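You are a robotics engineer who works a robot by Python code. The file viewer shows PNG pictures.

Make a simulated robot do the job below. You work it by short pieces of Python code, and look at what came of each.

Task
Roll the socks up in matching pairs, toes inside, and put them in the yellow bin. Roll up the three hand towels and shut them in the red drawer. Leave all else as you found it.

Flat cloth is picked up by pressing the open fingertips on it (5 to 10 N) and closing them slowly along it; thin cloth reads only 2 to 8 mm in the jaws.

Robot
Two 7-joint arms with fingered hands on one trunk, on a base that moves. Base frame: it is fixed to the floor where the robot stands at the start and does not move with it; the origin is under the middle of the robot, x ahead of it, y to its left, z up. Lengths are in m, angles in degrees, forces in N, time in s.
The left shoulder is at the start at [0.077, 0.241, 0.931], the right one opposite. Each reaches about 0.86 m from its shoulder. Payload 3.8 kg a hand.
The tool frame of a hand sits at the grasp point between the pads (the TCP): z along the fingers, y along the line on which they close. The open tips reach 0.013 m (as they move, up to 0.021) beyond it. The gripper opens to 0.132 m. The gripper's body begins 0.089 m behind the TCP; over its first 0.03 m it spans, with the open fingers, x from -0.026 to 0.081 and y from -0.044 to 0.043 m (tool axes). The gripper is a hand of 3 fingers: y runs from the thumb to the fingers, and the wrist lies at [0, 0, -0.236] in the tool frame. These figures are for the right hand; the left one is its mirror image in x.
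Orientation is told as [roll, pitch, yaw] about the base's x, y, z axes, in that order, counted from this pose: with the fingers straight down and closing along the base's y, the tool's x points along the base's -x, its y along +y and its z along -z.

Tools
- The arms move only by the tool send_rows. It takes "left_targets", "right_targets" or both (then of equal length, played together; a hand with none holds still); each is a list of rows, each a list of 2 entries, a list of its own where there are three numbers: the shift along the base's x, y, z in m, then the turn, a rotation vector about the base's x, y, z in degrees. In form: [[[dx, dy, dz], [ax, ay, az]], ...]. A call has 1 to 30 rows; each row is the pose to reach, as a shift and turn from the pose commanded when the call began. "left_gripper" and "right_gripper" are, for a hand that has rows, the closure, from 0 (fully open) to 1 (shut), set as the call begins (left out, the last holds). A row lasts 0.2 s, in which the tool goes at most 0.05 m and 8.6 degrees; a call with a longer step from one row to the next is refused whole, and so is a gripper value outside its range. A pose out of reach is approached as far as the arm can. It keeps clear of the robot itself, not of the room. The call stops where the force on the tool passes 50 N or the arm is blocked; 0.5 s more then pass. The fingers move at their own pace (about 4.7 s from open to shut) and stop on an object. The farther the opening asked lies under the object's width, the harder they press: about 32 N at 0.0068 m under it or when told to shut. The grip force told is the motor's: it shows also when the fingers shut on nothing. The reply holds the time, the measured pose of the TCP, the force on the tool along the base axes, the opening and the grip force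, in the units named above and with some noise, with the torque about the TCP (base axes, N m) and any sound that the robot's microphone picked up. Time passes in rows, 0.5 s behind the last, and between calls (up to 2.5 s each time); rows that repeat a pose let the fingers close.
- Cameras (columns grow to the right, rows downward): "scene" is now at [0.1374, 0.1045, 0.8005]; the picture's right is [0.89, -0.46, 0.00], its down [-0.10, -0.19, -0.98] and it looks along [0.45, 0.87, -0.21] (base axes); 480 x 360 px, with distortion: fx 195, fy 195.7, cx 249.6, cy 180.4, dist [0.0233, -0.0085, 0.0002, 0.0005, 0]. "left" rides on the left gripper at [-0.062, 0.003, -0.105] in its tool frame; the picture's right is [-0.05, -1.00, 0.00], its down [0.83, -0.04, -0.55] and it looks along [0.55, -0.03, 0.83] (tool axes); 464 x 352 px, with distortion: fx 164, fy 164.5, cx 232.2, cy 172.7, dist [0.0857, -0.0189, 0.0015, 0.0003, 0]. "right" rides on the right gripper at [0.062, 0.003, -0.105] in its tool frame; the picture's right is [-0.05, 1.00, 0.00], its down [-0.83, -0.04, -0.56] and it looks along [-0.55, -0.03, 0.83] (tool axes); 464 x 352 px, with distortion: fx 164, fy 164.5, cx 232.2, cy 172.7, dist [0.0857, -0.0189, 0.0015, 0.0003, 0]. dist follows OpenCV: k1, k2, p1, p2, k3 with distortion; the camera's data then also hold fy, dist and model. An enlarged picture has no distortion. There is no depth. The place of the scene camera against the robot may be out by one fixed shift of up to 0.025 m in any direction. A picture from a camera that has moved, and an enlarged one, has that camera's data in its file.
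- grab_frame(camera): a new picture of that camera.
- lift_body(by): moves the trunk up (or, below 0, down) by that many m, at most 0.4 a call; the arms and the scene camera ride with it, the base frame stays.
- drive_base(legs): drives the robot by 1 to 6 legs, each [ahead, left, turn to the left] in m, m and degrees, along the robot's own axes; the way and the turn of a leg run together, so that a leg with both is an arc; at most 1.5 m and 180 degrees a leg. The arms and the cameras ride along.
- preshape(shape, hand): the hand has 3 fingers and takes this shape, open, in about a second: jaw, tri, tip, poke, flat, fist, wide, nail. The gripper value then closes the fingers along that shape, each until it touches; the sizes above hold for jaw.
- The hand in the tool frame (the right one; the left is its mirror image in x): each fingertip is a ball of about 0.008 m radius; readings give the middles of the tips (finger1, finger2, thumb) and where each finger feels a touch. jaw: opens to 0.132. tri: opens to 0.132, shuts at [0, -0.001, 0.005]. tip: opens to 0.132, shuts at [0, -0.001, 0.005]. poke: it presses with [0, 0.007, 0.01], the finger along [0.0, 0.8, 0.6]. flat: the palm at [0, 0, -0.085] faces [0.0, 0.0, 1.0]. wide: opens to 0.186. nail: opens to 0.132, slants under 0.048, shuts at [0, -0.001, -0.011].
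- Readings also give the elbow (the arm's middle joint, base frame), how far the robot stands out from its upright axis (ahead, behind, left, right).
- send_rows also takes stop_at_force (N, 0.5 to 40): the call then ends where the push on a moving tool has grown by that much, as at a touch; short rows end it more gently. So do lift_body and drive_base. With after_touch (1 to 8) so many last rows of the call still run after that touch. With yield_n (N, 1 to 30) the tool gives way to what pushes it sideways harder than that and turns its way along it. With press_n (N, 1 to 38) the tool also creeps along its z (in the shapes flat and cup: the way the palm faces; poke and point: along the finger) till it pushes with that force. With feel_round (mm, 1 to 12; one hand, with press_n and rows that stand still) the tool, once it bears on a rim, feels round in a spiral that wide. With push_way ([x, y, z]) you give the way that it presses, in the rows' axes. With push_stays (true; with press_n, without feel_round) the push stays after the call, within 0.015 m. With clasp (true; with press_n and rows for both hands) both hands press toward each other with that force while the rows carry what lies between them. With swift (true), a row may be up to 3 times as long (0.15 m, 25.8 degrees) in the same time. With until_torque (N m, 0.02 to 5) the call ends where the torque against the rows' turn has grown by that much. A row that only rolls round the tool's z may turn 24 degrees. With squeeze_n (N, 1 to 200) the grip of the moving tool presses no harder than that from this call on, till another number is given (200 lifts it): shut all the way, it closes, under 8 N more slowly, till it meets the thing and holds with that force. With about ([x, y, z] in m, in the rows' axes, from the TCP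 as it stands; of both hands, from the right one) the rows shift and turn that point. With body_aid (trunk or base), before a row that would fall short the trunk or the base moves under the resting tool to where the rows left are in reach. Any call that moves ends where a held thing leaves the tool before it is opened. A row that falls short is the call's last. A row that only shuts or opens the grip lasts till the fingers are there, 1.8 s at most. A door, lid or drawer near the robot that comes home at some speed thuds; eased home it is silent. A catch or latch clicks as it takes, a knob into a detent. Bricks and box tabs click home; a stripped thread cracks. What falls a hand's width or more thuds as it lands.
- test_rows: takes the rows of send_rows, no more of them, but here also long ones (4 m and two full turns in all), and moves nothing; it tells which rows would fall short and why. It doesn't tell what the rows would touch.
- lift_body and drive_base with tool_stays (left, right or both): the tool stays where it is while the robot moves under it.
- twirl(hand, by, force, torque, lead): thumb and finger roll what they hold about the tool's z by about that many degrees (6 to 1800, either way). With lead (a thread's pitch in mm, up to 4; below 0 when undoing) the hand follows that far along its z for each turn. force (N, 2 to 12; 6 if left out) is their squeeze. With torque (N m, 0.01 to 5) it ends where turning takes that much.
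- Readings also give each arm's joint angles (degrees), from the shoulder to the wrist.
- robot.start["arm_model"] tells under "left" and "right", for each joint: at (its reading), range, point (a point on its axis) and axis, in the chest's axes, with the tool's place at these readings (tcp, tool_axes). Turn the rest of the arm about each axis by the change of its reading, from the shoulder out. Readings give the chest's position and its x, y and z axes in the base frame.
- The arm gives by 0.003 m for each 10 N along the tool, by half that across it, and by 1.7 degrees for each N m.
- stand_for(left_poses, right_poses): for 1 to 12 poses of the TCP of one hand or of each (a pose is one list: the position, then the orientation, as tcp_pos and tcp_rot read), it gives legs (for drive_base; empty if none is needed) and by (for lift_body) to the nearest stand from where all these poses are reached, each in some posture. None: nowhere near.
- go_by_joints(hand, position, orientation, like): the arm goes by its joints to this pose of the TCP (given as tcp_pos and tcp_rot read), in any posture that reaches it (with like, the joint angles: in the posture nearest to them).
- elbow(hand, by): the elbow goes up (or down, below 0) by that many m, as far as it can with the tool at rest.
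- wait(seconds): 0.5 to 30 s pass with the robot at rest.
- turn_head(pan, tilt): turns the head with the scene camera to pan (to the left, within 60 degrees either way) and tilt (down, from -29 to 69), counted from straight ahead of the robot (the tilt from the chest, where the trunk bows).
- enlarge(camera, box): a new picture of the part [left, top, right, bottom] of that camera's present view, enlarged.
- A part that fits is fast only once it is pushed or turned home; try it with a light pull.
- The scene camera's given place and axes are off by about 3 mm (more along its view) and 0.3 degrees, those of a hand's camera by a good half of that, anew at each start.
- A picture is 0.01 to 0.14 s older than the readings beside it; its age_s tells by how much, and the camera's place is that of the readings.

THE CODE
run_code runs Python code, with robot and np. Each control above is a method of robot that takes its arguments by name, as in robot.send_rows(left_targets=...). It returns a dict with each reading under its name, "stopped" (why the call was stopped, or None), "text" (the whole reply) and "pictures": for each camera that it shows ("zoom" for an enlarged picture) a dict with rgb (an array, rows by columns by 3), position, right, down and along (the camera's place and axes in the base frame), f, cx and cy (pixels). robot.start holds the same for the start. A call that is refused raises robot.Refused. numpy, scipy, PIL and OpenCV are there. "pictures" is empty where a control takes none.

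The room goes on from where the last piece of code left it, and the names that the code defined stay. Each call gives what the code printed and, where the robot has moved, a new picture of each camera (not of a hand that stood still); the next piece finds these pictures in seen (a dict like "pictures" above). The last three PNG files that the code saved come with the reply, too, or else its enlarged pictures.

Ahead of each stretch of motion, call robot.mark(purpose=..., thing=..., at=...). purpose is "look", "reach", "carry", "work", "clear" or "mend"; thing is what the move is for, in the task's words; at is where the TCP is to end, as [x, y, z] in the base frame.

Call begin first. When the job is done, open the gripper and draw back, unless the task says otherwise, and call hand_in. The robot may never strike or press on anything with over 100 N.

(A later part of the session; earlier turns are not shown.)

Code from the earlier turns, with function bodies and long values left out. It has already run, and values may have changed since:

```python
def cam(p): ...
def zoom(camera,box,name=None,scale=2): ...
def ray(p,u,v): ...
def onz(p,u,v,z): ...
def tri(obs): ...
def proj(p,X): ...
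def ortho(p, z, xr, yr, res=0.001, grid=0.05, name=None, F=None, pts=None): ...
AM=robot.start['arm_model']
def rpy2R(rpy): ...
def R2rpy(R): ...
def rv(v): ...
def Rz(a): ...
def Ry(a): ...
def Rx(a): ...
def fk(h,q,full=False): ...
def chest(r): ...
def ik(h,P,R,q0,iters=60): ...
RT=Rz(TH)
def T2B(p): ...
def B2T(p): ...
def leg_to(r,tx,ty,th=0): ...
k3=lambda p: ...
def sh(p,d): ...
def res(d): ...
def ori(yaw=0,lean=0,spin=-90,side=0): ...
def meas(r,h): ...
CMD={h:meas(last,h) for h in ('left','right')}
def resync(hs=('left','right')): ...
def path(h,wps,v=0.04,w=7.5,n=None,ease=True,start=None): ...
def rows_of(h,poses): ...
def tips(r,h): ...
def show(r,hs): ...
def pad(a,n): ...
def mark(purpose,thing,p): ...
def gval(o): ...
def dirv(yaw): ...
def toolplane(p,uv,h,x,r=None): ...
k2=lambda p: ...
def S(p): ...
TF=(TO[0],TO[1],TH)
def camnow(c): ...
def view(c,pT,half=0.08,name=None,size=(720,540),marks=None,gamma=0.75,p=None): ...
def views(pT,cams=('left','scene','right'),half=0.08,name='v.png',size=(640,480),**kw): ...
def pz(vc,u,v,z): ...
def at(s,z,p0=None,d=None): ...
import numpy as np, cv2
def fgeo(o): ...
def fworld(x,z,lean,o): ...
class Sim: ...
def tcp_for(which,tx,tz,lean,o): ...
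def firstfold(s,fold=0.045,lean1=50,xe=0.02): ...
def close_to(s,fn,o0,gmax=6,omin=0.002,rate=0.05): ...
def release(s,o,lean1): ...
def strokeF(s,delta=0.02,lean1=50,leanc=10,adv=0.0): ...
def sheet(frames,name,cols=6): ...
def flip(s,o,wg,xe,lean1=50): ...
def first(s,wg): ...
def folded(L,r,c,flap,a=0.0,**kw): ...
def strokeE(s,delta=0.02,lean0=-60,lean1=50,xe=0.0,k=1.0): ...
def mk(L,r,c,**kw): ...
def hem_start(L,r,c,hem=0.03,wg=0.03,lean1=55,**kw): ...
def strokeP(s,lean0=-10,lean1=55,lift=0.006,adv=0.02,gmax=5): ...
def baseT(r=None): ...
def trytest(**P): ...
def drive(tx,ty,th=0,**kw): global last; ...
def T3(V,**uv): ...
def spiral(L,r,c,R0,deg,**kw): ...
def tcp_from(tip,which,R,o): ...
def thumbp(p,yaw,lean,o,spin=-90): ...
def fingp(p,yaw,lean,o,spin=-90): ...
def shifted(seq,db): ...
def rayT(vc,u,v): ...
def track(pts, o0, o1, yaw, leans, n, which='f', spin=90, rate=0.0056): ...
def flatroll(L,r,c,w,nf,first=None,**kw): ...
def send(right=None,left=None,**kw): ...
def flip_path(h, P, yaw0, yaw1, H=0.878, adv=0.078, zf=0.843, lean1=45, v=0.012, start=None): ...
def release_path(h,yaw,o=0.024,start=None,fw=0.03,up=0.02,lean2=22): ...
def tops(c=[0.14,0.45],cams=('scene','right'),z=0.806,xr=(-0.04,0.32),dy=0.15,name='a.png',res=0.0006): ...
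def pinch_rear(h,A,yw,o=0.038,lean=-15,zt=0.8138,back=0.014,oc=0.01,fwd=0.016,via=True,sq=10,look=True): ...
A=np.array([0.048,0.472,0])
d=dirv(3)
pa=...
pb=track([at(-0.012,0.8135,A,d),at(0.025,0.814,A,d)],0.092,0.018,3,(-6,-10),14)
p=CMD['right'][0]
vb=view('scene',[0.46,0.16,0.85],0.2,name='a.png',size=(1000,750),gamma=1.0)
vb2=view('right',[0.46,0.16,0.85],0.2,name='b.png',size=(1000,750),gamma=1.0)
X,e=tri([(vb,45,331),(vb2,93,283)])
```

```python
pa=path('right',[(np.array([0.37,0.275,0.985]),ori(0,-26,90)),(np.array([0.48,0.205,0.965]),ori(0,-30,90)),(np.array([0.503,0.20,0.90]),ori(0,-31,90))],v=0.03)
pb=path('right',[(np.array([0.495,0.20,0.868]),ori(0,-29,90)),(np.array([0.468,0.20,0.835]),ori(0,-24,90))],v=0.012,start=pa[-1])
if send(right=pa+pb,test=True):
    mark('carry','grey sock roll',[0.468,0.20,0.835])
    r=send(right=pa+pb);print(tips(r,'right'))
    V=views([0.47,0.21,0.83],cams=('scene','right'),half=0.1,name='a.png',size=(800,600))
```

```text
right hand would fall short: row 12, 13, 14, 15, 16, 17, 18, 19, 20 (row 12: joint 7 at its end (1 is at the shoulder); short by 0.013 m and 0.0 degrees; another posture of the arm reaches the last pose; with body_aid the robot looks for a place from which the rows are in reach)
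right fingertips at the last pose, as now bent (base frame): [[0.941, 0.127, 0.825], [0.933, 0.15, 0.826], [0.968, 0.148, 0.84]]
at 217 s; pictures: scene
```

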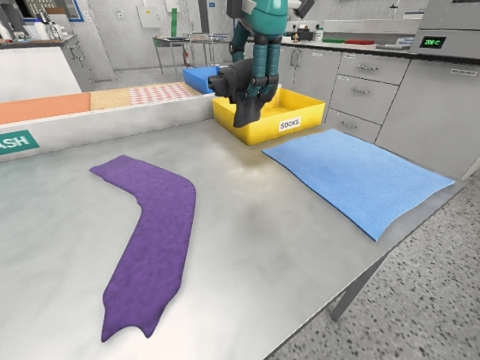

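```python
for yw,l0 in ((-12,-32),(-12,-37),(-20,-35)):
    pa=path('right',[(np.array([0.37,0.275,0.985]),ori(yw,l0+6,90)),(np.array([0.475,0.20,0.965]),ori(yw,l0-2,90)),(np.array([0.498,0.195,0.90]),ori(yw,l0-3,90))],v=0.03)
    pb=path('right',[(np.array([0.491,0.196,0.868]),ori(yw,l0,90)),(np.array([0.468,0.20,0.836]),ori(yw,l0+4,90))],v=0.012,start=pa[-1])
    if send(right=pa+pb,test=True):
        mark('carry','grey sock roll',[0.468,0.20,0.836])
        r=send(right=pa+pb);print(yw,l0,tips(r,'right'))
        V=views([0.47,0.21,0.83],cams=('scene','right'),half=0.1,name='a.png',size=(800,600));break
```

```text
every row is in reach
right T [0.4689 0.1995 0.8361] z-axis [ 0.46 -0.1  -0.88] F [ 0.3  0.  -0.4] open 0.0198 grip 8.4 q [87.3, 48.7, -110.0, 46.2, 104.4, -36.4, -149.7] tipz [0.8272 0.8265 0.8424]
    time: 221.1 | right joints allow a turn about the tool's z of: [340.0, -20.0]
-12 -32 [[0.45810227 0.18888925 0.82723264]
 [0.46262129 0.21307605 0.82654924]
 [0.48929296 0.19491363 0.84243883]]
at 221 s; pictures: scene, right, a.png
```

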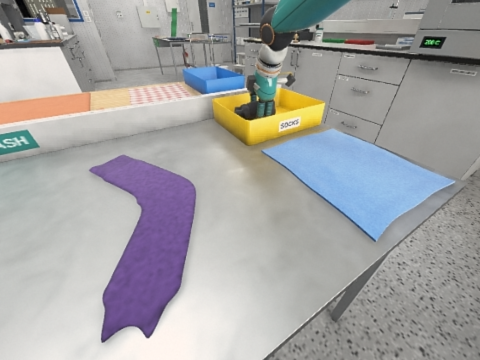

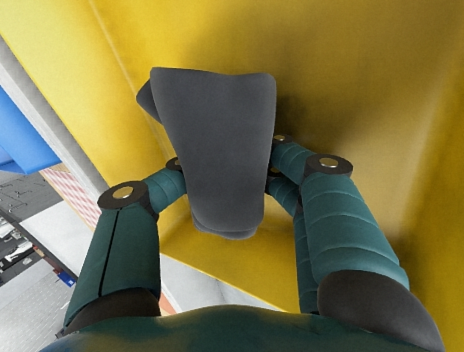

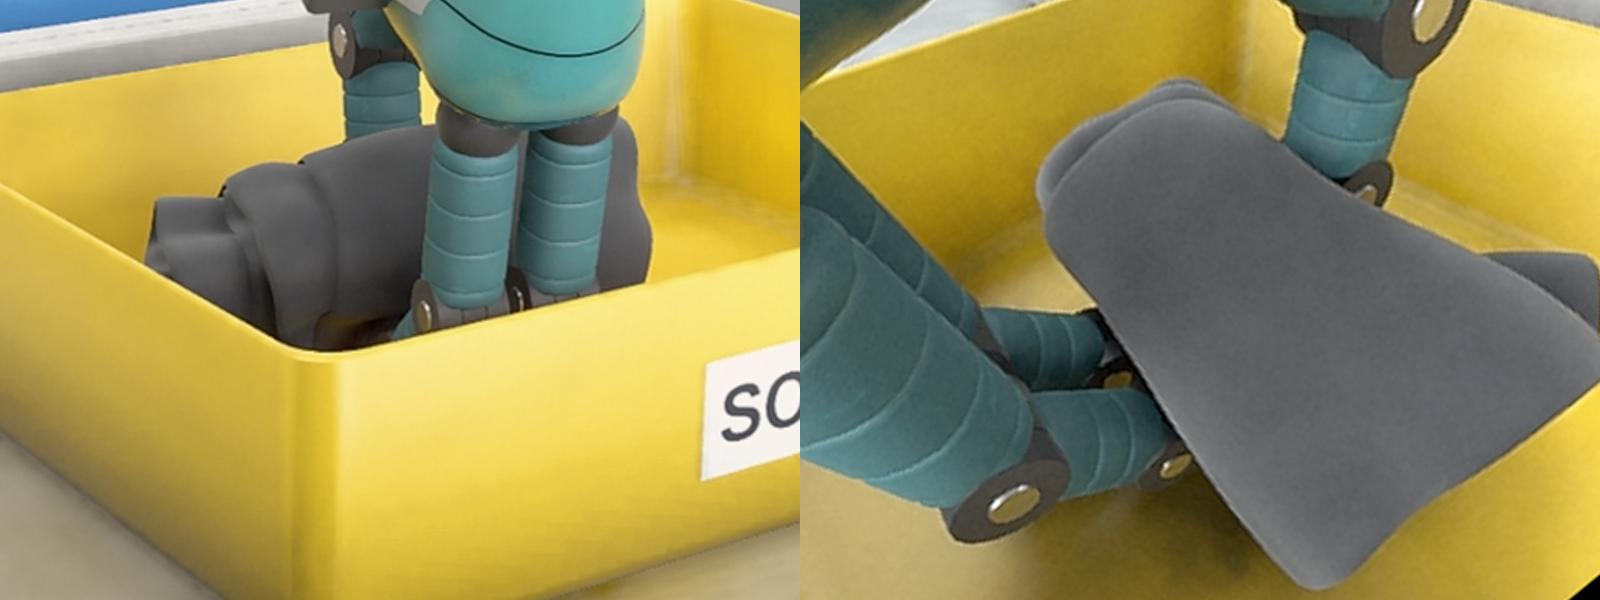

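```python
mark('clear','grey sock roll',[0.44,0.21,0.95])
pa=track([[0.460,0.201,0.826],[0.456,0.202,0.821],[0.432,0.207,0.821]],0.02,0.078,-12,(-28,-22),11)
pb=path('right',[(pa[-1][0]+[-0.012,0.002,0.04],None),(np.array([0.42,0.22,0.96]),ori(-12,-26,90))],v=0.025,start=pa[-1])
if send(right=pa+pb,test=True):
    r=send(right=pa,rg=gval(0.078),quiet=True);r=send(right=pb)
    V=views([0.47,0.21,0.82],cams=('scene','right'),half=0.11,name='a.png',size=(800,600))
```

```text
every row is in reach
right T [0.4198 0.2203 0.9586] z-axis [ 0.43 -0.09 -0.9 ] F [ 0.   0.1 -0.4] open 0.0796 grip 0.0 q [105.9, 64.0, -115.4, 74.0, 98.5, -45.6, -136.2] tipz [0.9338 0.9334 0.9751]
    time: 225.4 | right joints allow a turn about the tool's z of: [320.0, -30.0]
at 225 s; pictures: scene, right, a.png
```

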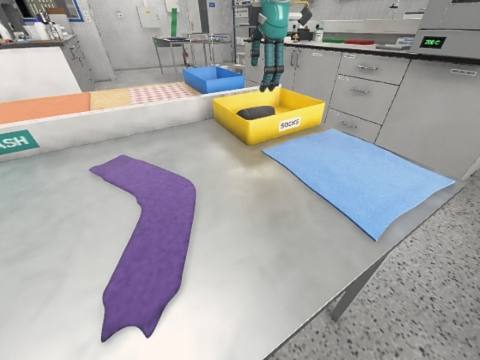

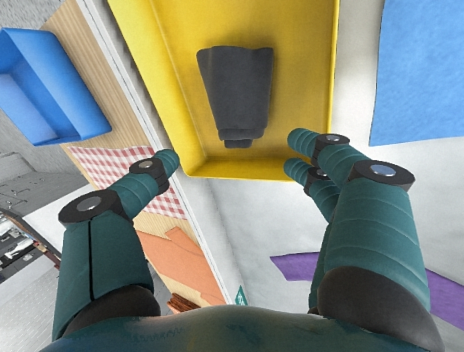

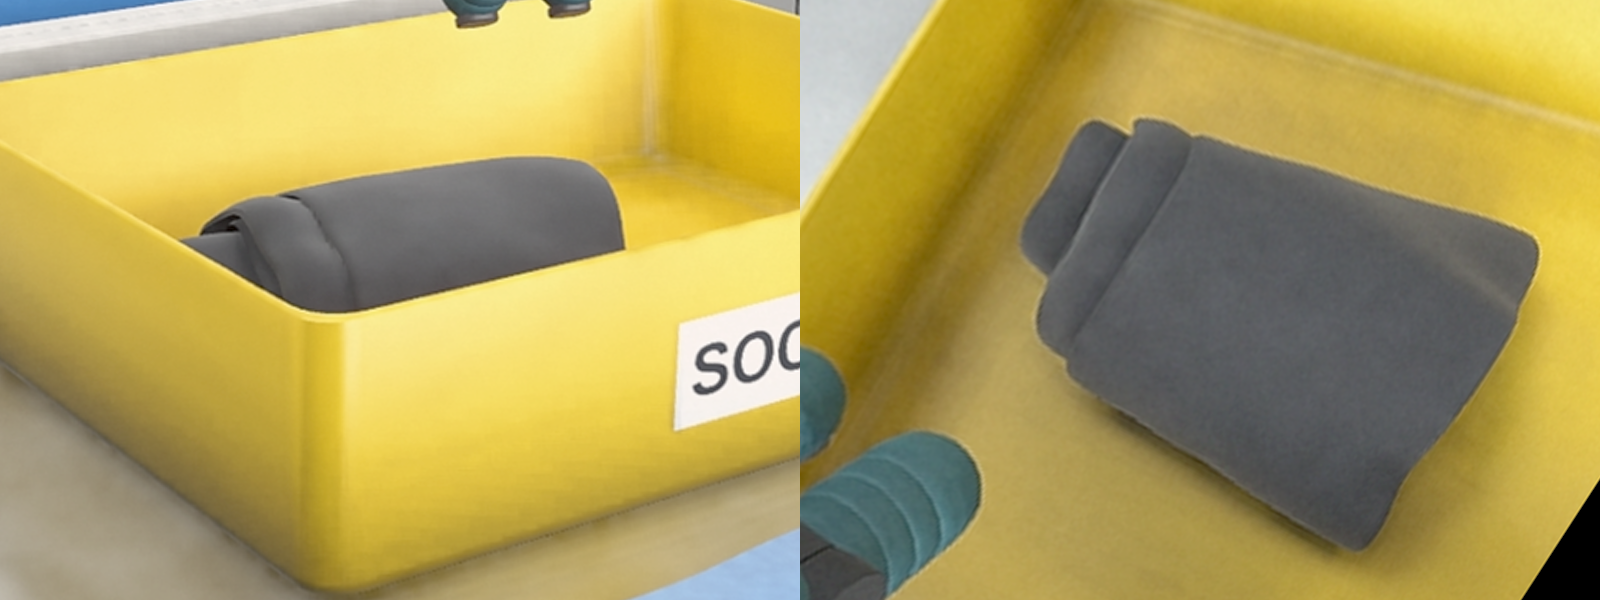

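```python
last=robot.turn_head(pan=12,tilt=52)
vs=view('scene',[0.26,0.74,0.803],0.33,size=(1400,1000))
_=ortho(vs,0.803,(0.03,0.52),(0.42,1.02),res=0.0006,grid=0.05,name='a.png',F=TF)
vl=view('left',[0.085,0.915,0.803],0.05,name='b.png')
```

```text
at 227 s; pictures: scene, a.png, b.png
```

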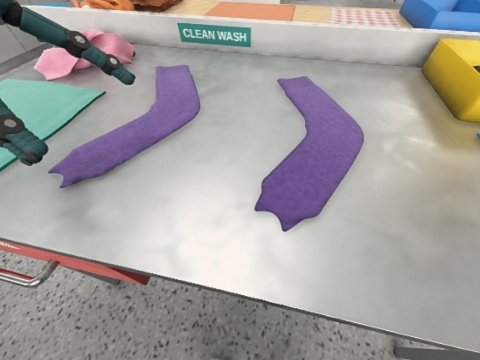

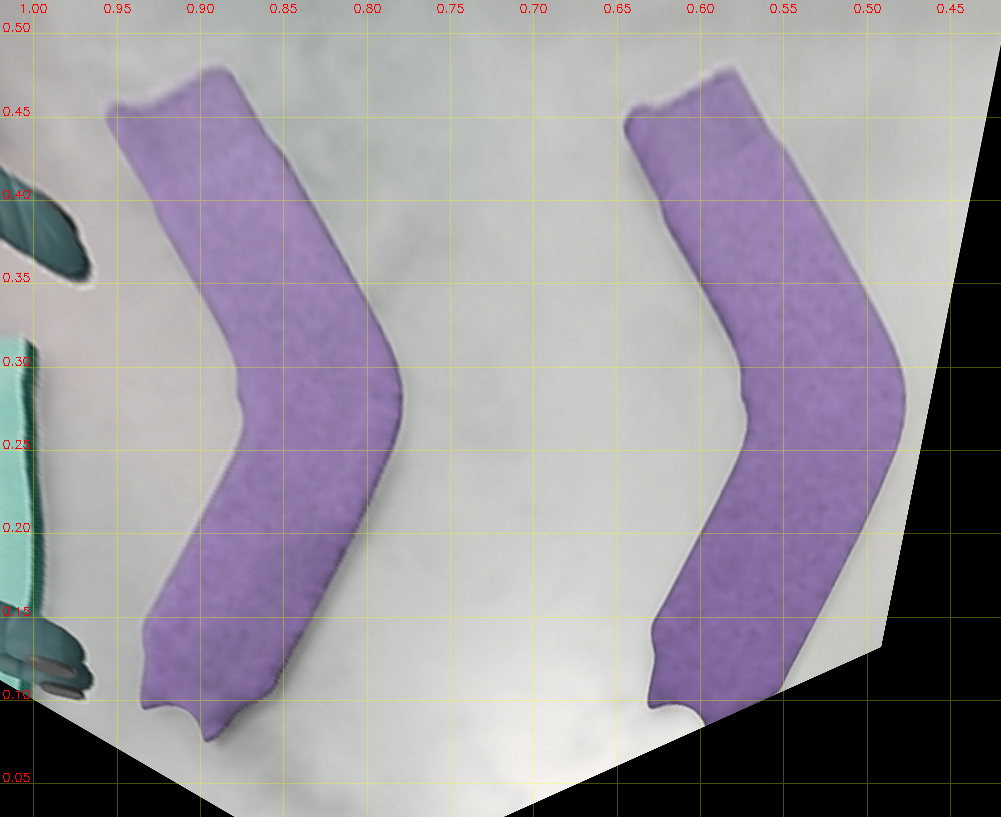

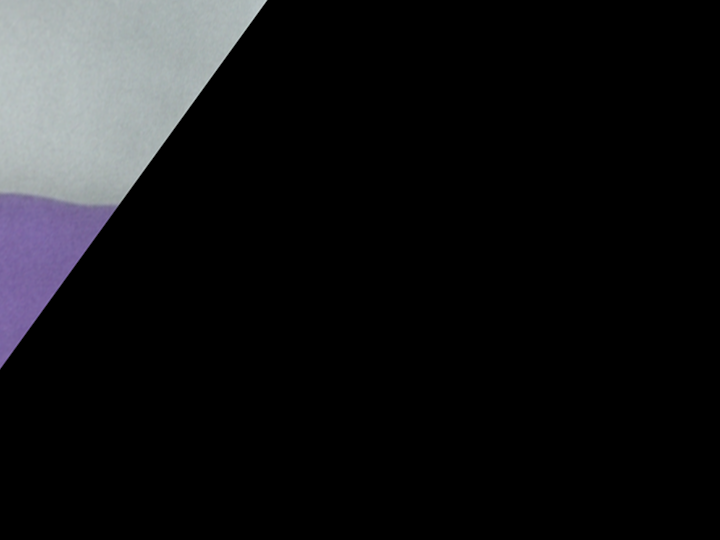

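```python
resync()
c=np.array([0.085,0.915,0])+0.04*dirv(-27)
pl=path('left',[([c[0],c[1],0.865],ori(-27,0,90)),([c[0],c[1],0.826],ori(-27,0,90))],n=17)
pr=path('right',[(np.array([0.25,0.28,0.96]),ori(-12,-15,90,10)),(np.array([0.07,0.38,0.91]),ori(-10,0,90,28))],v=0.03,n=17)
if send(right=pr,left=pl,test=True):
    mark('reach','purple sock',[c[0],c[1],0.817])
    r=send(right=pr,left=pl,lg=gval(0.04),quiet=True)
    r=send(left=path('left',[([c[0],c[1],0.806],None)],v=0.004,ease=False),stop_at_force=4)
    V=views([c[0],c[1],0.81],cams=('scene','left'),half=0.07,name='a.png')
```

```text
left hand would fall short: row 17 (row 17: joint 1, 2 at its end (1 is at the shoulder); short by 0.004 m and 0.0 degrees; another posture of the arm reaches the last pose; with body_aid the robot looks for a place from which the rows are in reach)
left fingertips at the last pose, as now bent (base frame): [[0.331, 0.722, 0.821], [0.327, 0.699, 0.821], [0.476, 0.687, 0.822]]
right fingertips at the last pose, as now bent (base frame): [[0.467, 0.177, 0.9], [0.464, 0.198, 0.911], [0.56, 0.199, 0.907]]
at 227 s; pictures: scene
```

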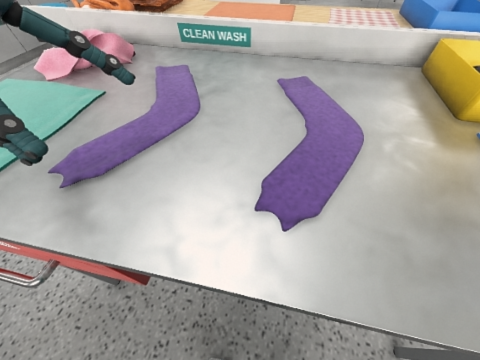

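```python
def ikT(h,pose,q0):
    cp,cR=chest(last);return ik(h,cR.T@(T2B(pose[0])-cp),cR.T@RT@pose[1],q0)
def elbowT(h,q):
    cp,cR=chest(last);return B2T(cp+cR@fk(h,q,True)[2][3])
rng=np.random.default_rng(0);lo,hi=np.array(AM['left']['range']).T
pose=(np.array([c[0],c[1],0.87]),ori(-27,0,90));sols=[]
for i in range(60):
    q,e=ikT('left',pose,lo+(hi-lo)*rng.random(7))
    if e<1e-3:sols.append((np.minimum(q-lo,hi-q).min(),q))
for m,q in sorted(sols,key=lambda t:-t[0])[:14]:print(round(m),q.round(0),elbowT('left',q).round(2))
print(last['left_joint angles'],B2T(last['left_elbow']).round(2),CMD['left'][0])
print(last['right_joint angles'],B2T(last['right_elbow']).round(2))
```

```text
19 [ 109.   81. -125.  125.  -92.   51.   33.] [-0.02  1.08  1.29]
19 [  38.   72.  -35.  124.   75.  -93. -153.] [-0.08  1.12  1.1 ]
19 [  97.   84. -110.  125.  -94.   58.   33.] [-0.03  1.1   1.27]
19 [ 88.  85. -99. 125. -95.  63.  32.] [-0.04  1.11  1.25]
16 [  33.   67.  -28.  124.   72.  -99. -155.] [-0.08  1.11  1.07]
15 [ 114.   78. -132.  125.  -90.   48.   33.] [-0.01  1.07  1.31]
12 [  31.   64.  -24.  124.   70. -103. -156.] [-0.09  1.11  1.05]
8 [  29.   60.  -19.  124. -112.  107.   22.] [-0.09  1.1   1.03]
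7 [  29.   59.  -19.  124. -113.  108.   22.] [-0.09  1.09  1.03]
7 [ 120.   75. -140.  124.  -89.   43.   33.] [-0.01  1.06  1.33]
5 [121. -16. 142. 124. -82. -64.  70.] [0.06 0.64 1.24]
5 [ 121.   74. -142.  124.  -88.   41.   33.] [-0.    1.05  1.33]
4 [122. -16. 143. 124. -83. -64.  70.] [0.06 0.64 1.24]
4 [  27.   56.  -16.  124. -115.  111.   20.] [-0.09  1.09  1.01]
[-59.2, 139.4, 34.1, 108.8, -12.7, 33.5, -13.6] [-0.05  1.06  1.31] [0.13615023 0.8355792  0.9       ]
[105.9, 64.0, -115.2, 73.6, 98.8, -45.7, -136.6] [0.05 0.17 1.28]
at 227 s; pictures: none, as the robot has not moved
```

```python
def jpath(h,q1,n=12):
    cp,cR=chest(last);q0=np.array(last[h+'_joint angles'])
    for f in np.linspace(0,1,n):
        P,R=fk(h,q0+(np.array(q1)-q0)*f);p=B2T(cp+cR@P);Rt=RT.T@cR@R
        lowest=min((p+Rt@np.array(v))[2] for v in ([0,0.085,0.013],[0,-0.085,0.013],[-0.085 if h=='left' else 0.085,0,-0.105]))
        print(p.round(3),Rt[:,2].round(2),round(lowest,3))
pose=(np.array([c[0],c[1],0.90]),ori(-27,0,90))
for seed in ([105,80,-122,125,88,-51,-147],[80,85,-90,125,85,-65,-147]):
    q,e=ikT('left',pose,seed);print(q.round(0),e,elbowT('left',q).round(2));jpath('left',q,8)
```

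```text
[ 110.   84. -121.  126.   92.  -57. -149.] 0.00013738440619794748 [-0.04  1.09  1.3 ]
[0.136 0.836 0.9  ] [ 0.   -0.58 -0.82] 0.889
[0.21  0.917 0.964] [ 0.42 -0.49 -0.76] 0.923
[0.246 0.999 1.009] [ 0.7  -0.32 -0.64] 0.949
[0.254 1.046 1.005] [ 0.8  -0.16 -0.58] 0.939
[0.251 1.033 0.961] [ 0.74 -0.11 -0.66] 0.897
[0.232 0.971 0.913] [ 0.57 -0.15 -0.81] 0.858
[0.186 0.909 0.889] [ 0.3  -0.16 -0.94] 0.85
[0.121 0.897 0.9  ] [ 0.  0. -1.] 0.887
[  84.   87.  -88.  127.   88.  -69. -149.] 8.794877062292899e-05 [-0.05  1.12  1.24]
[0.136 0.836 0.9  ] [ 0.   -0.58 -0.82] 0.889
[0.216 0.904 0.963] [ 0.42 -0.5  -0.75] 0.92
[0.259 0.984 1.013] [ 0.71 -0.31 -0.63] 0.95
[0.266 1.046 1.02 ] [ 0.81 -0.1  -0.57] 0.95
[0.255 1.059 0.984] [ 0.76  0.01 -0.65] 0.916
[0.232 1.015 0.933] [ 0.59 -0.   -0.81] 0.874
[0.187 0.945 0.9  ] [ 0.32 -0.06 -0.94] 0.86
[0.121 0.897 0.9  ] [ 0.  0. -1.] 0.887
at 227 s; pictures: none, as the robot has not moved
```

```python
def gbj(h,pose,like):
    global last
    r=robot.go_by_joints(hand=h,position=T2B(pose[0]).tolist(),orientation=R2rpy(RT@pose[1]).tolist(),like=[float(x) for x in like]);last=r;resync([h]);show(r,[h]);return r
mark('reach','purple sock',[c[0],c[1],0.817])
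gbj('left',pose,[95,78,-105,126,88,-62,-149])
pl=path('left',[([c[0],c[1],0.826],ori(-27,0,90))],n=17)
pr=path('right',[(np.array([0.25,0.28,0.96]),ori(-12,-15,90,10)),(np.array([0.07,0.38,0.91]),ori(-10,0,90,28))],v=0.03,n=17)
if send(right=pr,left=pl,test=True):
    r=send(right=pr,left=pl,lg=gval(0.04),quiet=True)
    r=send(left=path('left',[([c[0],c[1],0.806],None)],v=0.004,ease=False),stop_at_force=4)
    V=views([c[0],c[1],0.81],cams=('scene','left'),half=0.07,name='a.png')
```

```text
left T [0.1213 0.8972 0.8999] z-axis [-0. -0. -1.] F [0.2 0.3 0.2] open 0.1318 grip 0.1 q [93.8, 86.8, -100.8, 126.5, 89.5, -64.5, -149.6] tipz [0.8951 0.8942 0.8957]
    time: 232.7
every row is in reach
left T [0.1206 0.8963 0.8156] z-axis [ 0.    0.01 -1.  ] F [-0.   0.3  1.1] open 0.0393 grip 0.0 q [83.9, 79.2, -103.9, 121.5, 77.9, -56.5, -144.5] tipz [0.8102 0.8097 0.8117]
    time: 237.9 | left joints allow a turn about the tool's z of: [30.0, -320.0] | stopped in row 5 (left hand): the force on the tool changed by as much as was asked; the commanded pose now lies on the row's line, as far along as the tool got
at 238 s; pictures: scene, right, left, a.png
```

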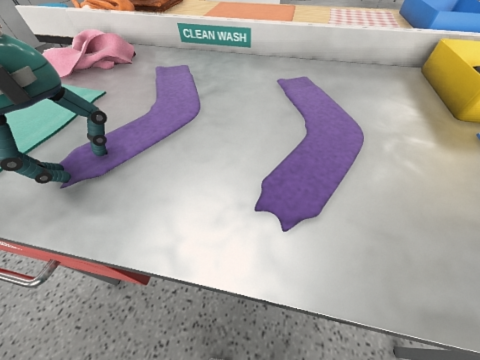

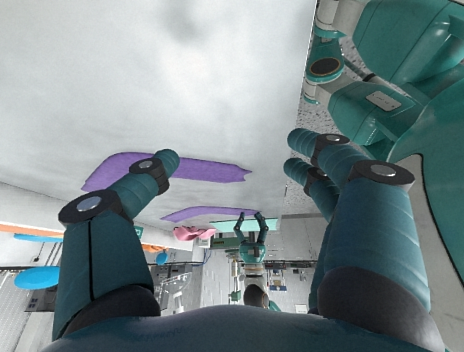

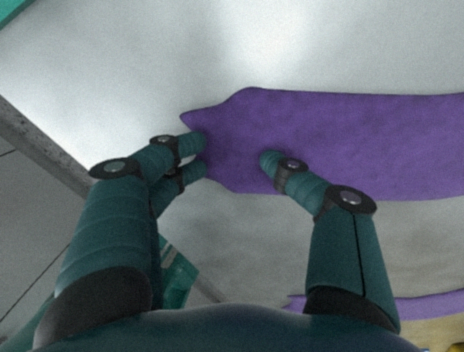

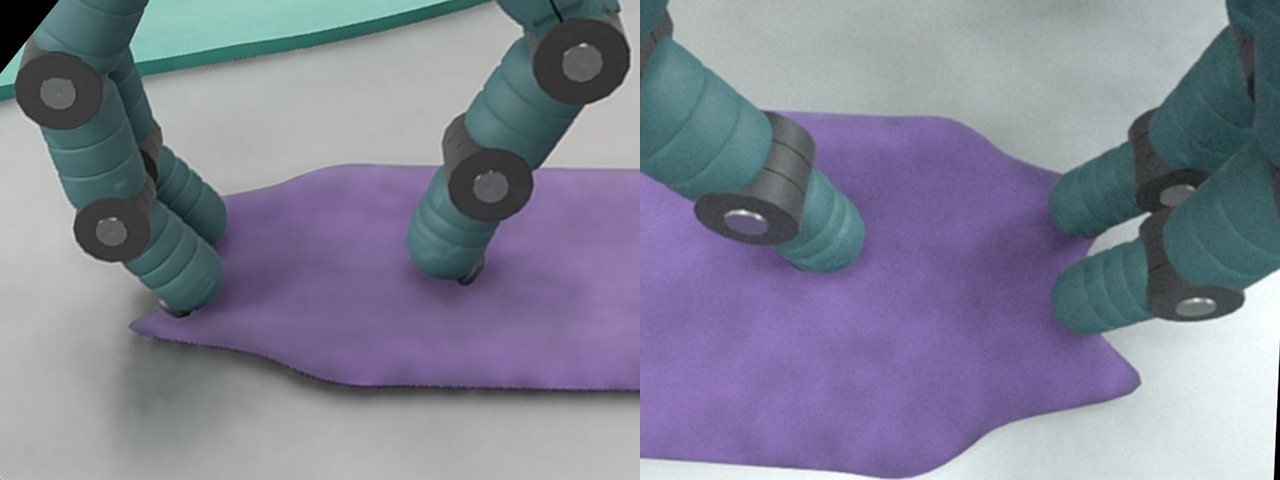

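```python
r=send(left=[CMD['left']]*2,press_n=6,quiet=True)
r=send(left=[CMD['left']],lg=1.0,press_n=6,squeeze_n=12)
V=views([c[0],c[1],0.82],cams=('scene','left'),half=0.07,name='a.png')
pa=path('left',[([0.15,0.89,0.90],ori(-27,-10,90)),([0.26,0.86,1.08],ori(-30,-32,90)),([0.36,0.80,1.20],ori(-38,-50,90)),([0.43,0.68,1.215],ori(-45,-55,90)),([0.45,0.61,1.20],ori(-45,-55,90))],v=0.032)
pb=path('left',[([0.45,0.608,1.155],ori(-45,-55,90)),([0.41,0.58,1.10],ori(-45,-48,90)),([0.29,0.54,0.982],ori(-36,-30,90)),([0.18,0.565,0.885],ori(-29,-14,90)),([0.115,0.594,0.835],ori(-27,-5,90))],v=0.022,w=6,start=pa[-1])
send(left=pa+pb,test=True)
```

```text
left T [0.1208 0.8963 0.8155] z-axis [ 0.  0. -1.] F [ 0.5 -0.6  4.2] open 0.0 grip 11.7 q [83.8, 79.3, -103.8, 121.6, 77.8, -56.4, -144.5] tipz [0.8095 0.8096 0.8114]
    time: 241.8 | left joints allow a turn about the tool's z of: [30.0, -320.0]
left hand would fall short: row 10, 11, 12, 13, 14, 15, 16 (row 10: joint 7 at its end (1 is at the shoulder); short by 0.016 m and 2.0 degrees; another posture of the arm reaches the last pose; with body_aid the robot looks for a place from which the rows are in reach)
left fingertips at the last pose, as now bent (base frame): [[0.489, 0.421, 0.828], [0.484, 0.397, 0.827], [0.499, 0.407, 0.83]]
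at 242 s; pictures: scene, left, a.png
```

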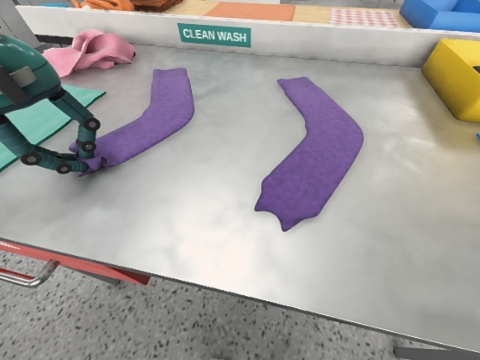

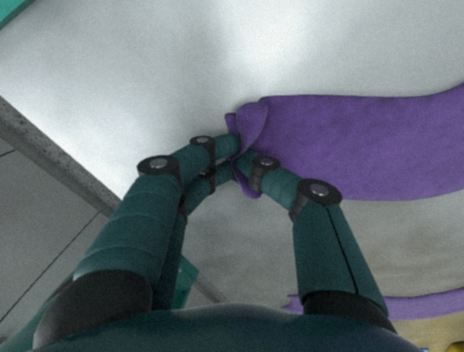

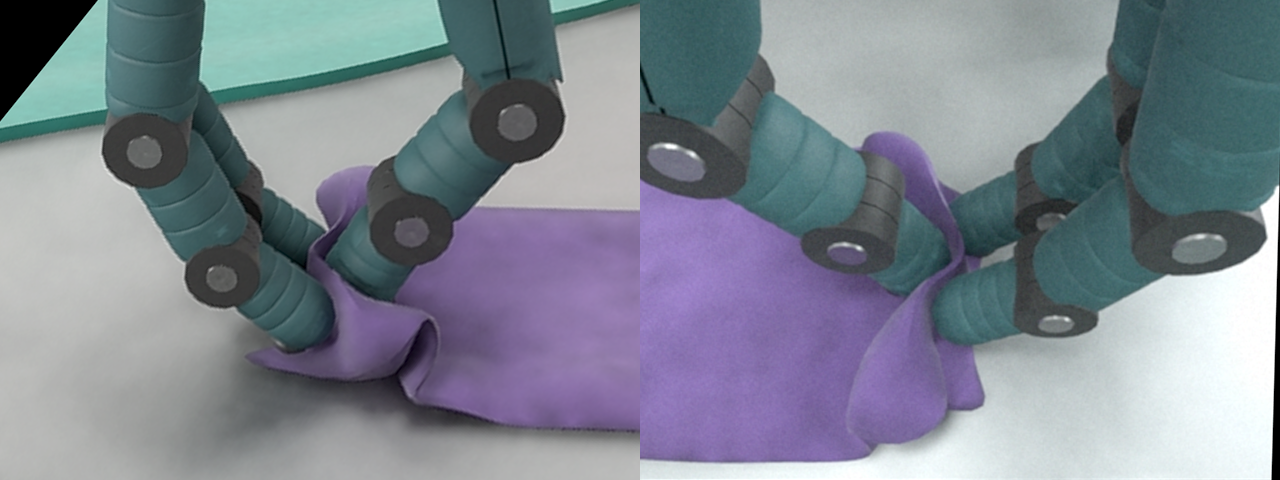

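```python
done=False
for y1,y2,y3,ln in ((-22,-22,-40,-55),(-20,-15,-36,-55),(-18,-10,-30,-55),(-18,-10,-30,-65),(-15,-5,-22,-55)):
    pa=path('left',[([0.15,0.89,0.90],ori(-25,-10,90)),([0.26,0.85,1.08],ori(y1,-32,90)),([0.35,0.78,1.20],ori(y2,-48,90)),([0.42,0.68,1.215],ori((y2+y3)/2,ln,90)),([0.45,0.61,1.20],ori(y3,ln,90))],v=0.032)
    pb=path('left',[([0.45,0.608,1.155],ori(y3,ln,90)),([0.41,0.58,1.10],ori(y3-3,-48,90)),([0.29,0.54,0.982],ori(-36,-30,90)),([0.18,0.565,0.885],ori(-29,-14,90)),([0.115,0.594,0.835],ori(-27,-5,90))],v=0.022,w=6,start=pa[-1])
    if send(left=pa+pb,test=True):
        print(y1,y2,y3,ln);mark('carry','purple sock',[0.115,0.594,0.835]);r=send(left=pa)
        V=views([0.45,0.61,0.95],cams=('scene','right'),half=0.22,name='a.png',size=(700,700));break
```

```text
every row is in reach
-22 -22 -40 -55
left T [0.4496 0.6103 1.198 ] z-axis [ 0.63 -0.53 -0.57] F [ 0.1  0.2 -0.3] open 0.0 grip 11.8 q [107.4, 49.3, -77.7, 75.5, 93.7, -42.0, -165.5] tipz [1.1922 1.1906 1.2046]
    time: 246.8 | left joints allow a turn about the tool's z of: [0.0, -360.0]
at 247 s; pictures: scene, left, a.png
```

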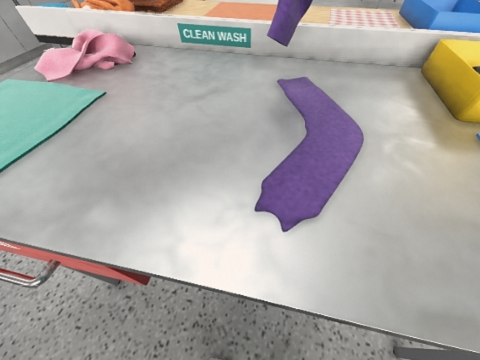

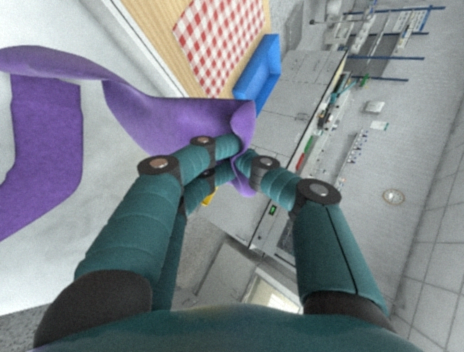

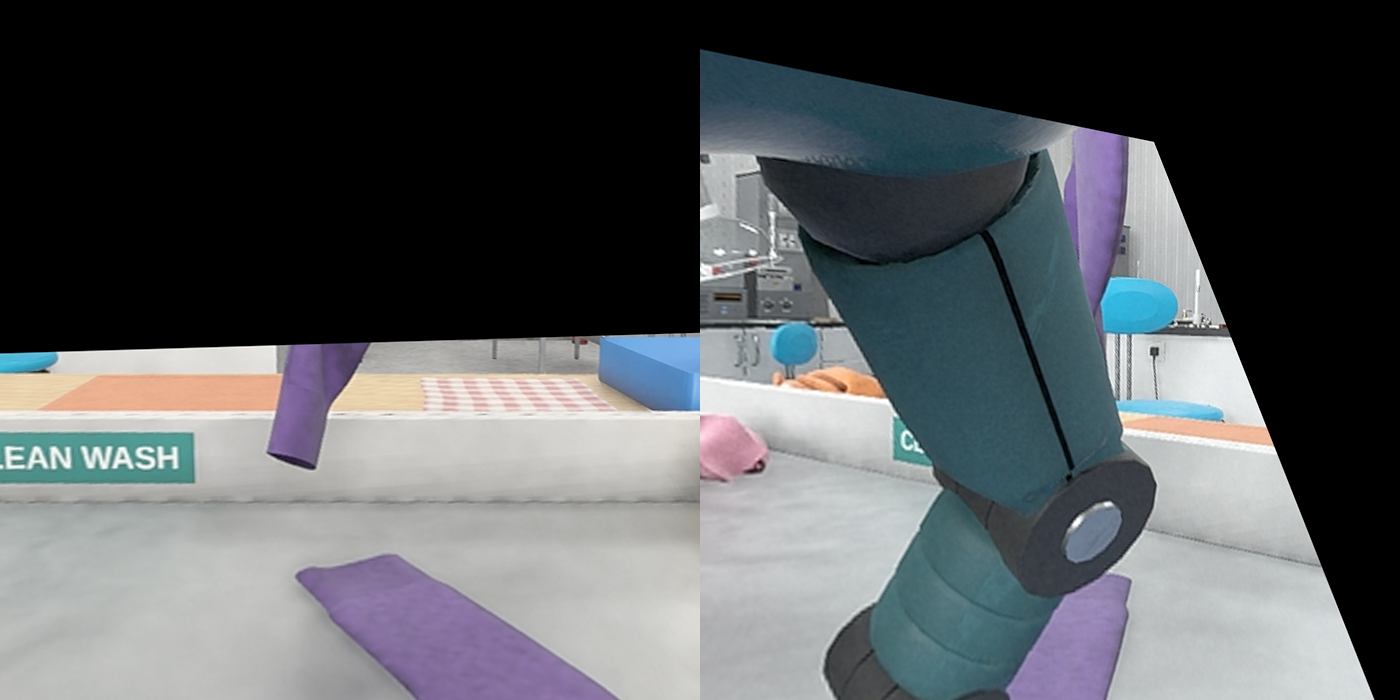

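```python
pb=path('left',[([0.452,0.612,1.155],ori(-41,-55,90)),([0.41,0.583,1.10],ori(-43,-48,90)),([0.29,0.54,0.982],ori(-36,-30,90)),([0.18,0.565,0.885],ori(-29,-14,90)),([0.115,0.594,0.835],ori(-27,-5,90))],v=0.022,w=6)
if send(left=pb,test=True):
    r=send(left=pb)
    V=views([0.25,0.57,0.81],cams=('scene','right','left'),half=0.2,name='a.png')
```

```text
every row is in reach
left T [0.1141 0.5939 0.8352] z-axis [ 0.07 -0.04 -1.  ] F [ 0.4  0.1 -0.1] open 0.0 grip 12.2 q [98.0, 31.9, -99.9, 112.8, 77.6, -63.0, -102.9] tipz [0.8289 0.829  0.8322]
    time: 255.2 | left joints allow a turn about the tool's z of: [70.0, -300.0]
at 255 s; pictures: scene, left, a.png
```

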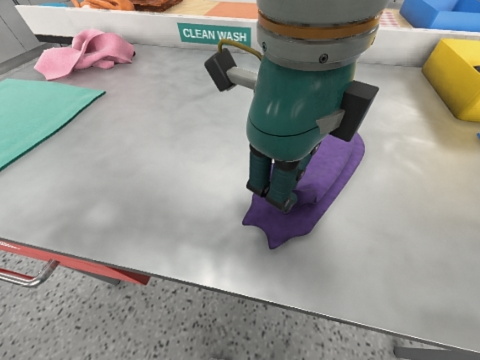

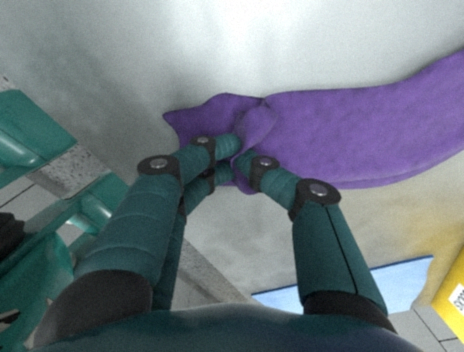

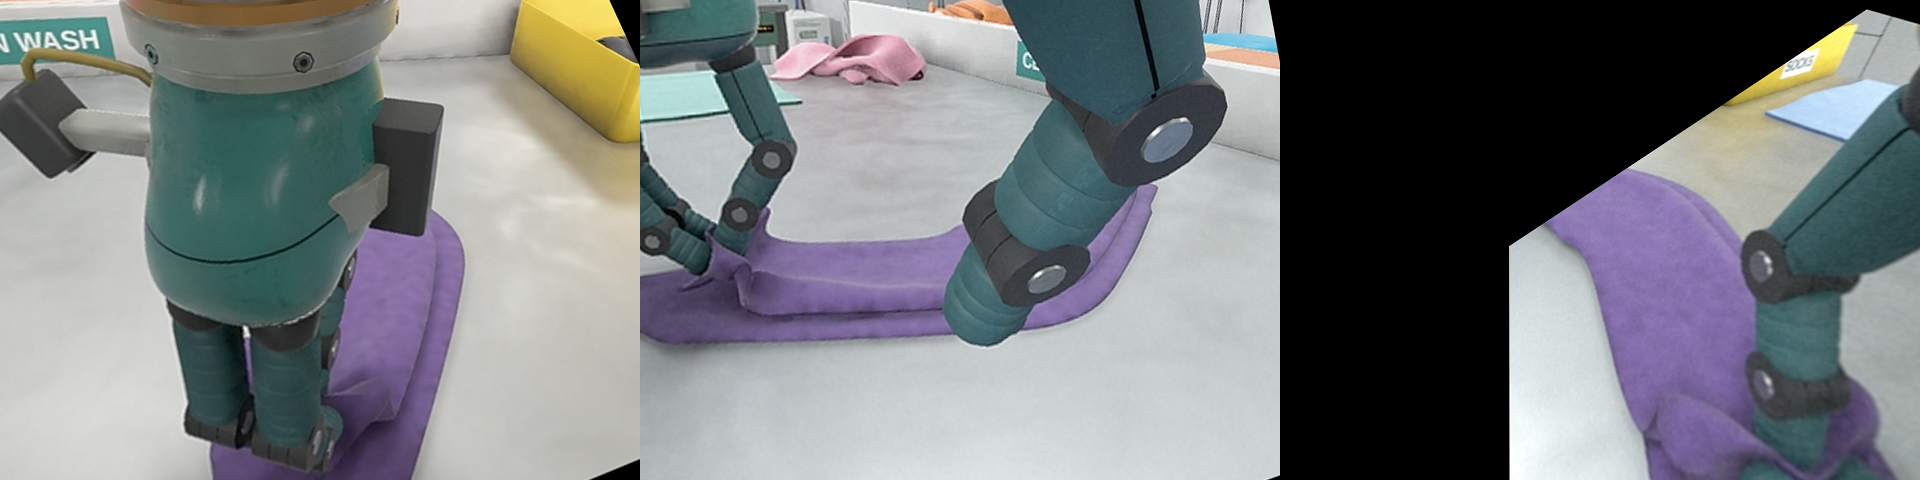

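```python
import inspect
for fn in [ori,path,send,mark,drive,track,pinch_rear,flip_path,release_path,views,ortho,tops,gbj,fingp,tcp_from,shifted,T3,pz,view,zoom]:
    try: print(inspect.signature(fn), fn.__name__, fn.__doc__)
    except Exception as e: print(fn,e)
print(CMD)
print(baseT())
V=views(np.array([0.13,0.60,0.805]),['scene','left','right'],0.16,'v.png',520)
```

```text
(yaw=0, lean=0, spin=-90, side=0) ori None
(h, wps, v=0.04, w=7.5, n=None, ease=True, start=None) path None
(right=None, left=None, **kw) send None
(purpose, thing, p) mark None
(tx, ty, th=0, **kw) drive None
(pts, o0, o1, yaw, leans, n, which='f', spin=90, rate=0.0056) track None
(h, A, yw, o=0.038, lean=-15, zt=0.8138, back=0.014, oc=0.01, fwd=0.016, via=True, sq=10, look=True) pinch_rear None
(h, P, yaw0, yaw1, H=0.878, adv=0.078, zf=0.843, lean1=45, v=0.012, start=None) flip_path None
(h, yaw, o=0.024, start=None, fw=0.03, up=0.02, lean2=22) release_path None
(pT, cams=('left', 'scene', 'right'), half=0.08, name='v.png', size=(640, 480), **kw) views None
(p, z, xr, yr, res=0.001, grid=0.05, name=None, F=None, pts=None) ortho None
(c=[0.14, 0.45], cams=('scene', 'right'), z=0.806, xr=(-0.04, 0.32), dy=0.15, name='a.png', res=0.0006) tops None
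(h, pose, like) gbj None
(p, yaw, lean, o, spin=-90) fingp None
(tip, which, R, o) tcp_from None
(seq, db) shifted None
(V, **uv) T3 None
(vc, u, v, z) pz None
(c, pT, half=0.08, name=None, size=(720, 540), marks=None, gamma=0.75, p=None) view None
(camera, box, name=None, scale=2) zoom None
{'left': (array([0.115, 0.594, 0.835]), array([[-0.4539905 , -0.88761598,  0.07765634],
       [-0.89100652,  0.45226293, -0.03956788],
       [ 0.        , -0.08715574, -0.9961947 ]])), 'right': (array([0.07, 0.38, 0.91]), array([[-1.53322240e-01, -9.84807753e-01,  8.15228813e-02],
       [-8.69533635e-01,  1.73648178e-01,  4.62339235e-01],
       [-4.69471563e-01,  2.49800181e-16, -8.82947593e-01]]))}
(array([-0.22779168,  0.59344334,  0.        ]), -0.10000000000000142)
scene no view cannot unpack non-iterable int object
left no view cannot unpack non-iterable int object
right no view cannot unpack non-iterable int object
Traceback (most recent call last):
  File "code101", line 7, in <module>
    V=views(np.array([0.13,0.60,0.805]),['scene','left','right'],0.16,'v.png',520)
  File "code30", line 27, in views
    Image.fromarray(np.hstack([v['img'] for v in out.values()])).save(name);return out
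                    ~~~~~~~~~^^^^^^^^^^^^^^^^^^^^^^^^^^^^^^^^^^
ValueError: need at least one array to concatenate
at 255 s; pictures: none, as the robot has not moved
```

```python
V=views(np.array([0.15,0.56,0.805]),('scene','left','right'),0.18,'v.png',(600,520))
tops([0.15,0.56],('scene','right'),z=0.806,xr=(-0.04,0.40),dy=0.2,name='a.png',res=0.0006)
```

```text
at 255 s; pictures: v.png, a.png
```

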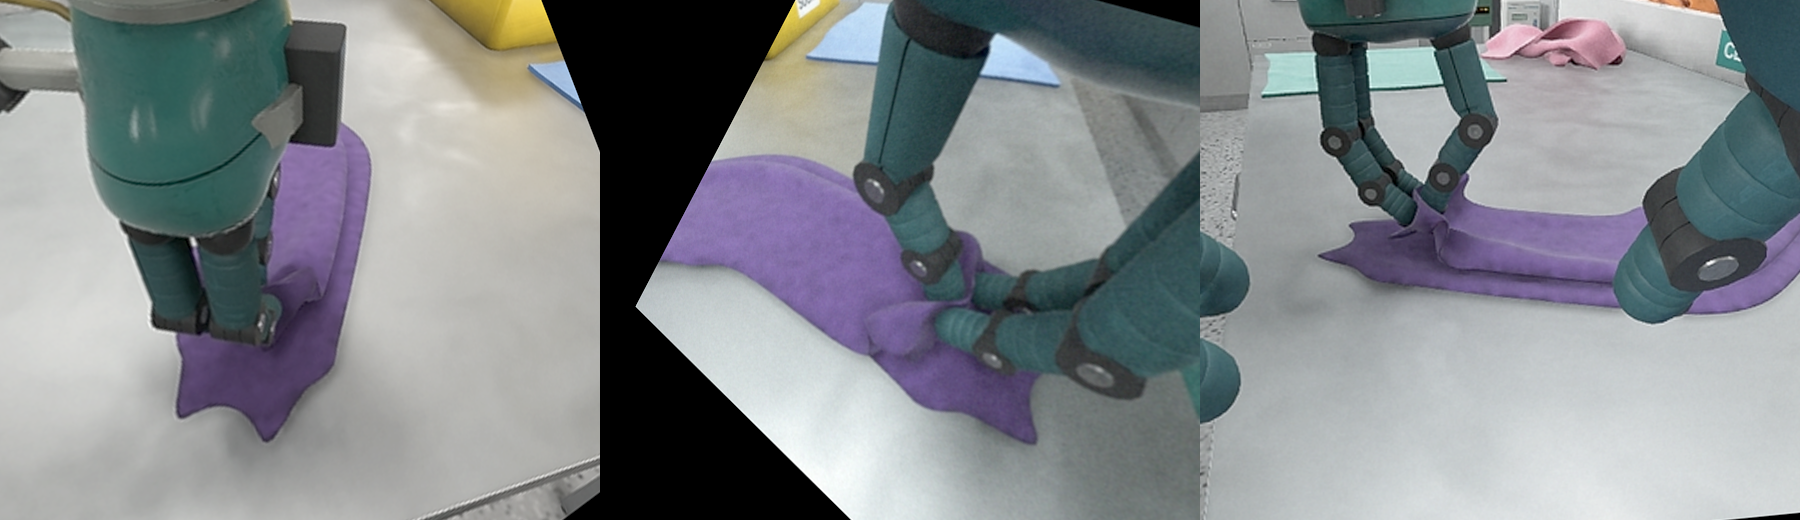

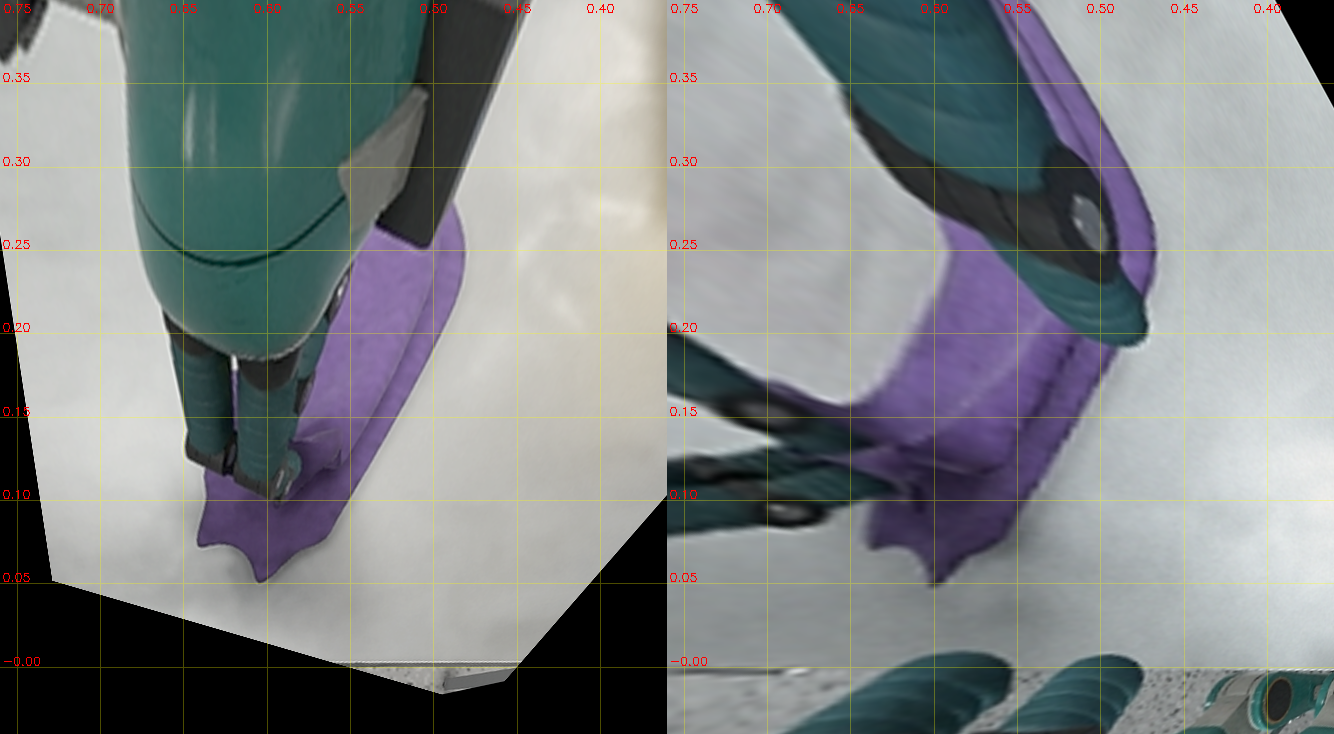

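```python
import linecache
ks=sorted([k for k in linecache.cache if k.startswith('code')],key=lambda s:int(s[4:]))
mark('carry','purple sock',[0.096,0.602,0.828])
r=send(left=path('left',[(np.array([0.096,0.602,0.828]),ori(-28,-3,90))],v=0.01),quiet=True)
r=send(left=[CMD['left']],lg=gval(0.04),quiet=True)
mark('reach','purple socks',[0.135,0.58,0.82])
r=send(left=path('left',[(np.array([0.10,0.60,0.845]),ori(-28,-1,90)),(np.array([0.125,0.586,0.85]),ori(-28,0,90))],v=0.014))
V=views(np.array([0.10,0.60,0.81]),('scene','left','right'),0.10,'v.png',(600,520))
tops([0.15,0.56],('scene','right'),z=0.806,xr=(-0.04,0.40),dy=0.2,name='a.png',res=0.0006)
```

```text
left T [0.1248 0.5864 0.8499] z-axis [ 0.  0. -1.] F [0.1 0.4 0.1] open 0.0403 grip 0.0 q [98.9, 30.4, -97.1, 106.3, 87.3, -66.2, -111.9] tipz [0.8454 0.8458 0.8461]
    time: 258.8 | left joints allow a turn about the tool's z of: [60.0, -280.0]
at 259 s; pictures: scene, left, v.png, a.png
```

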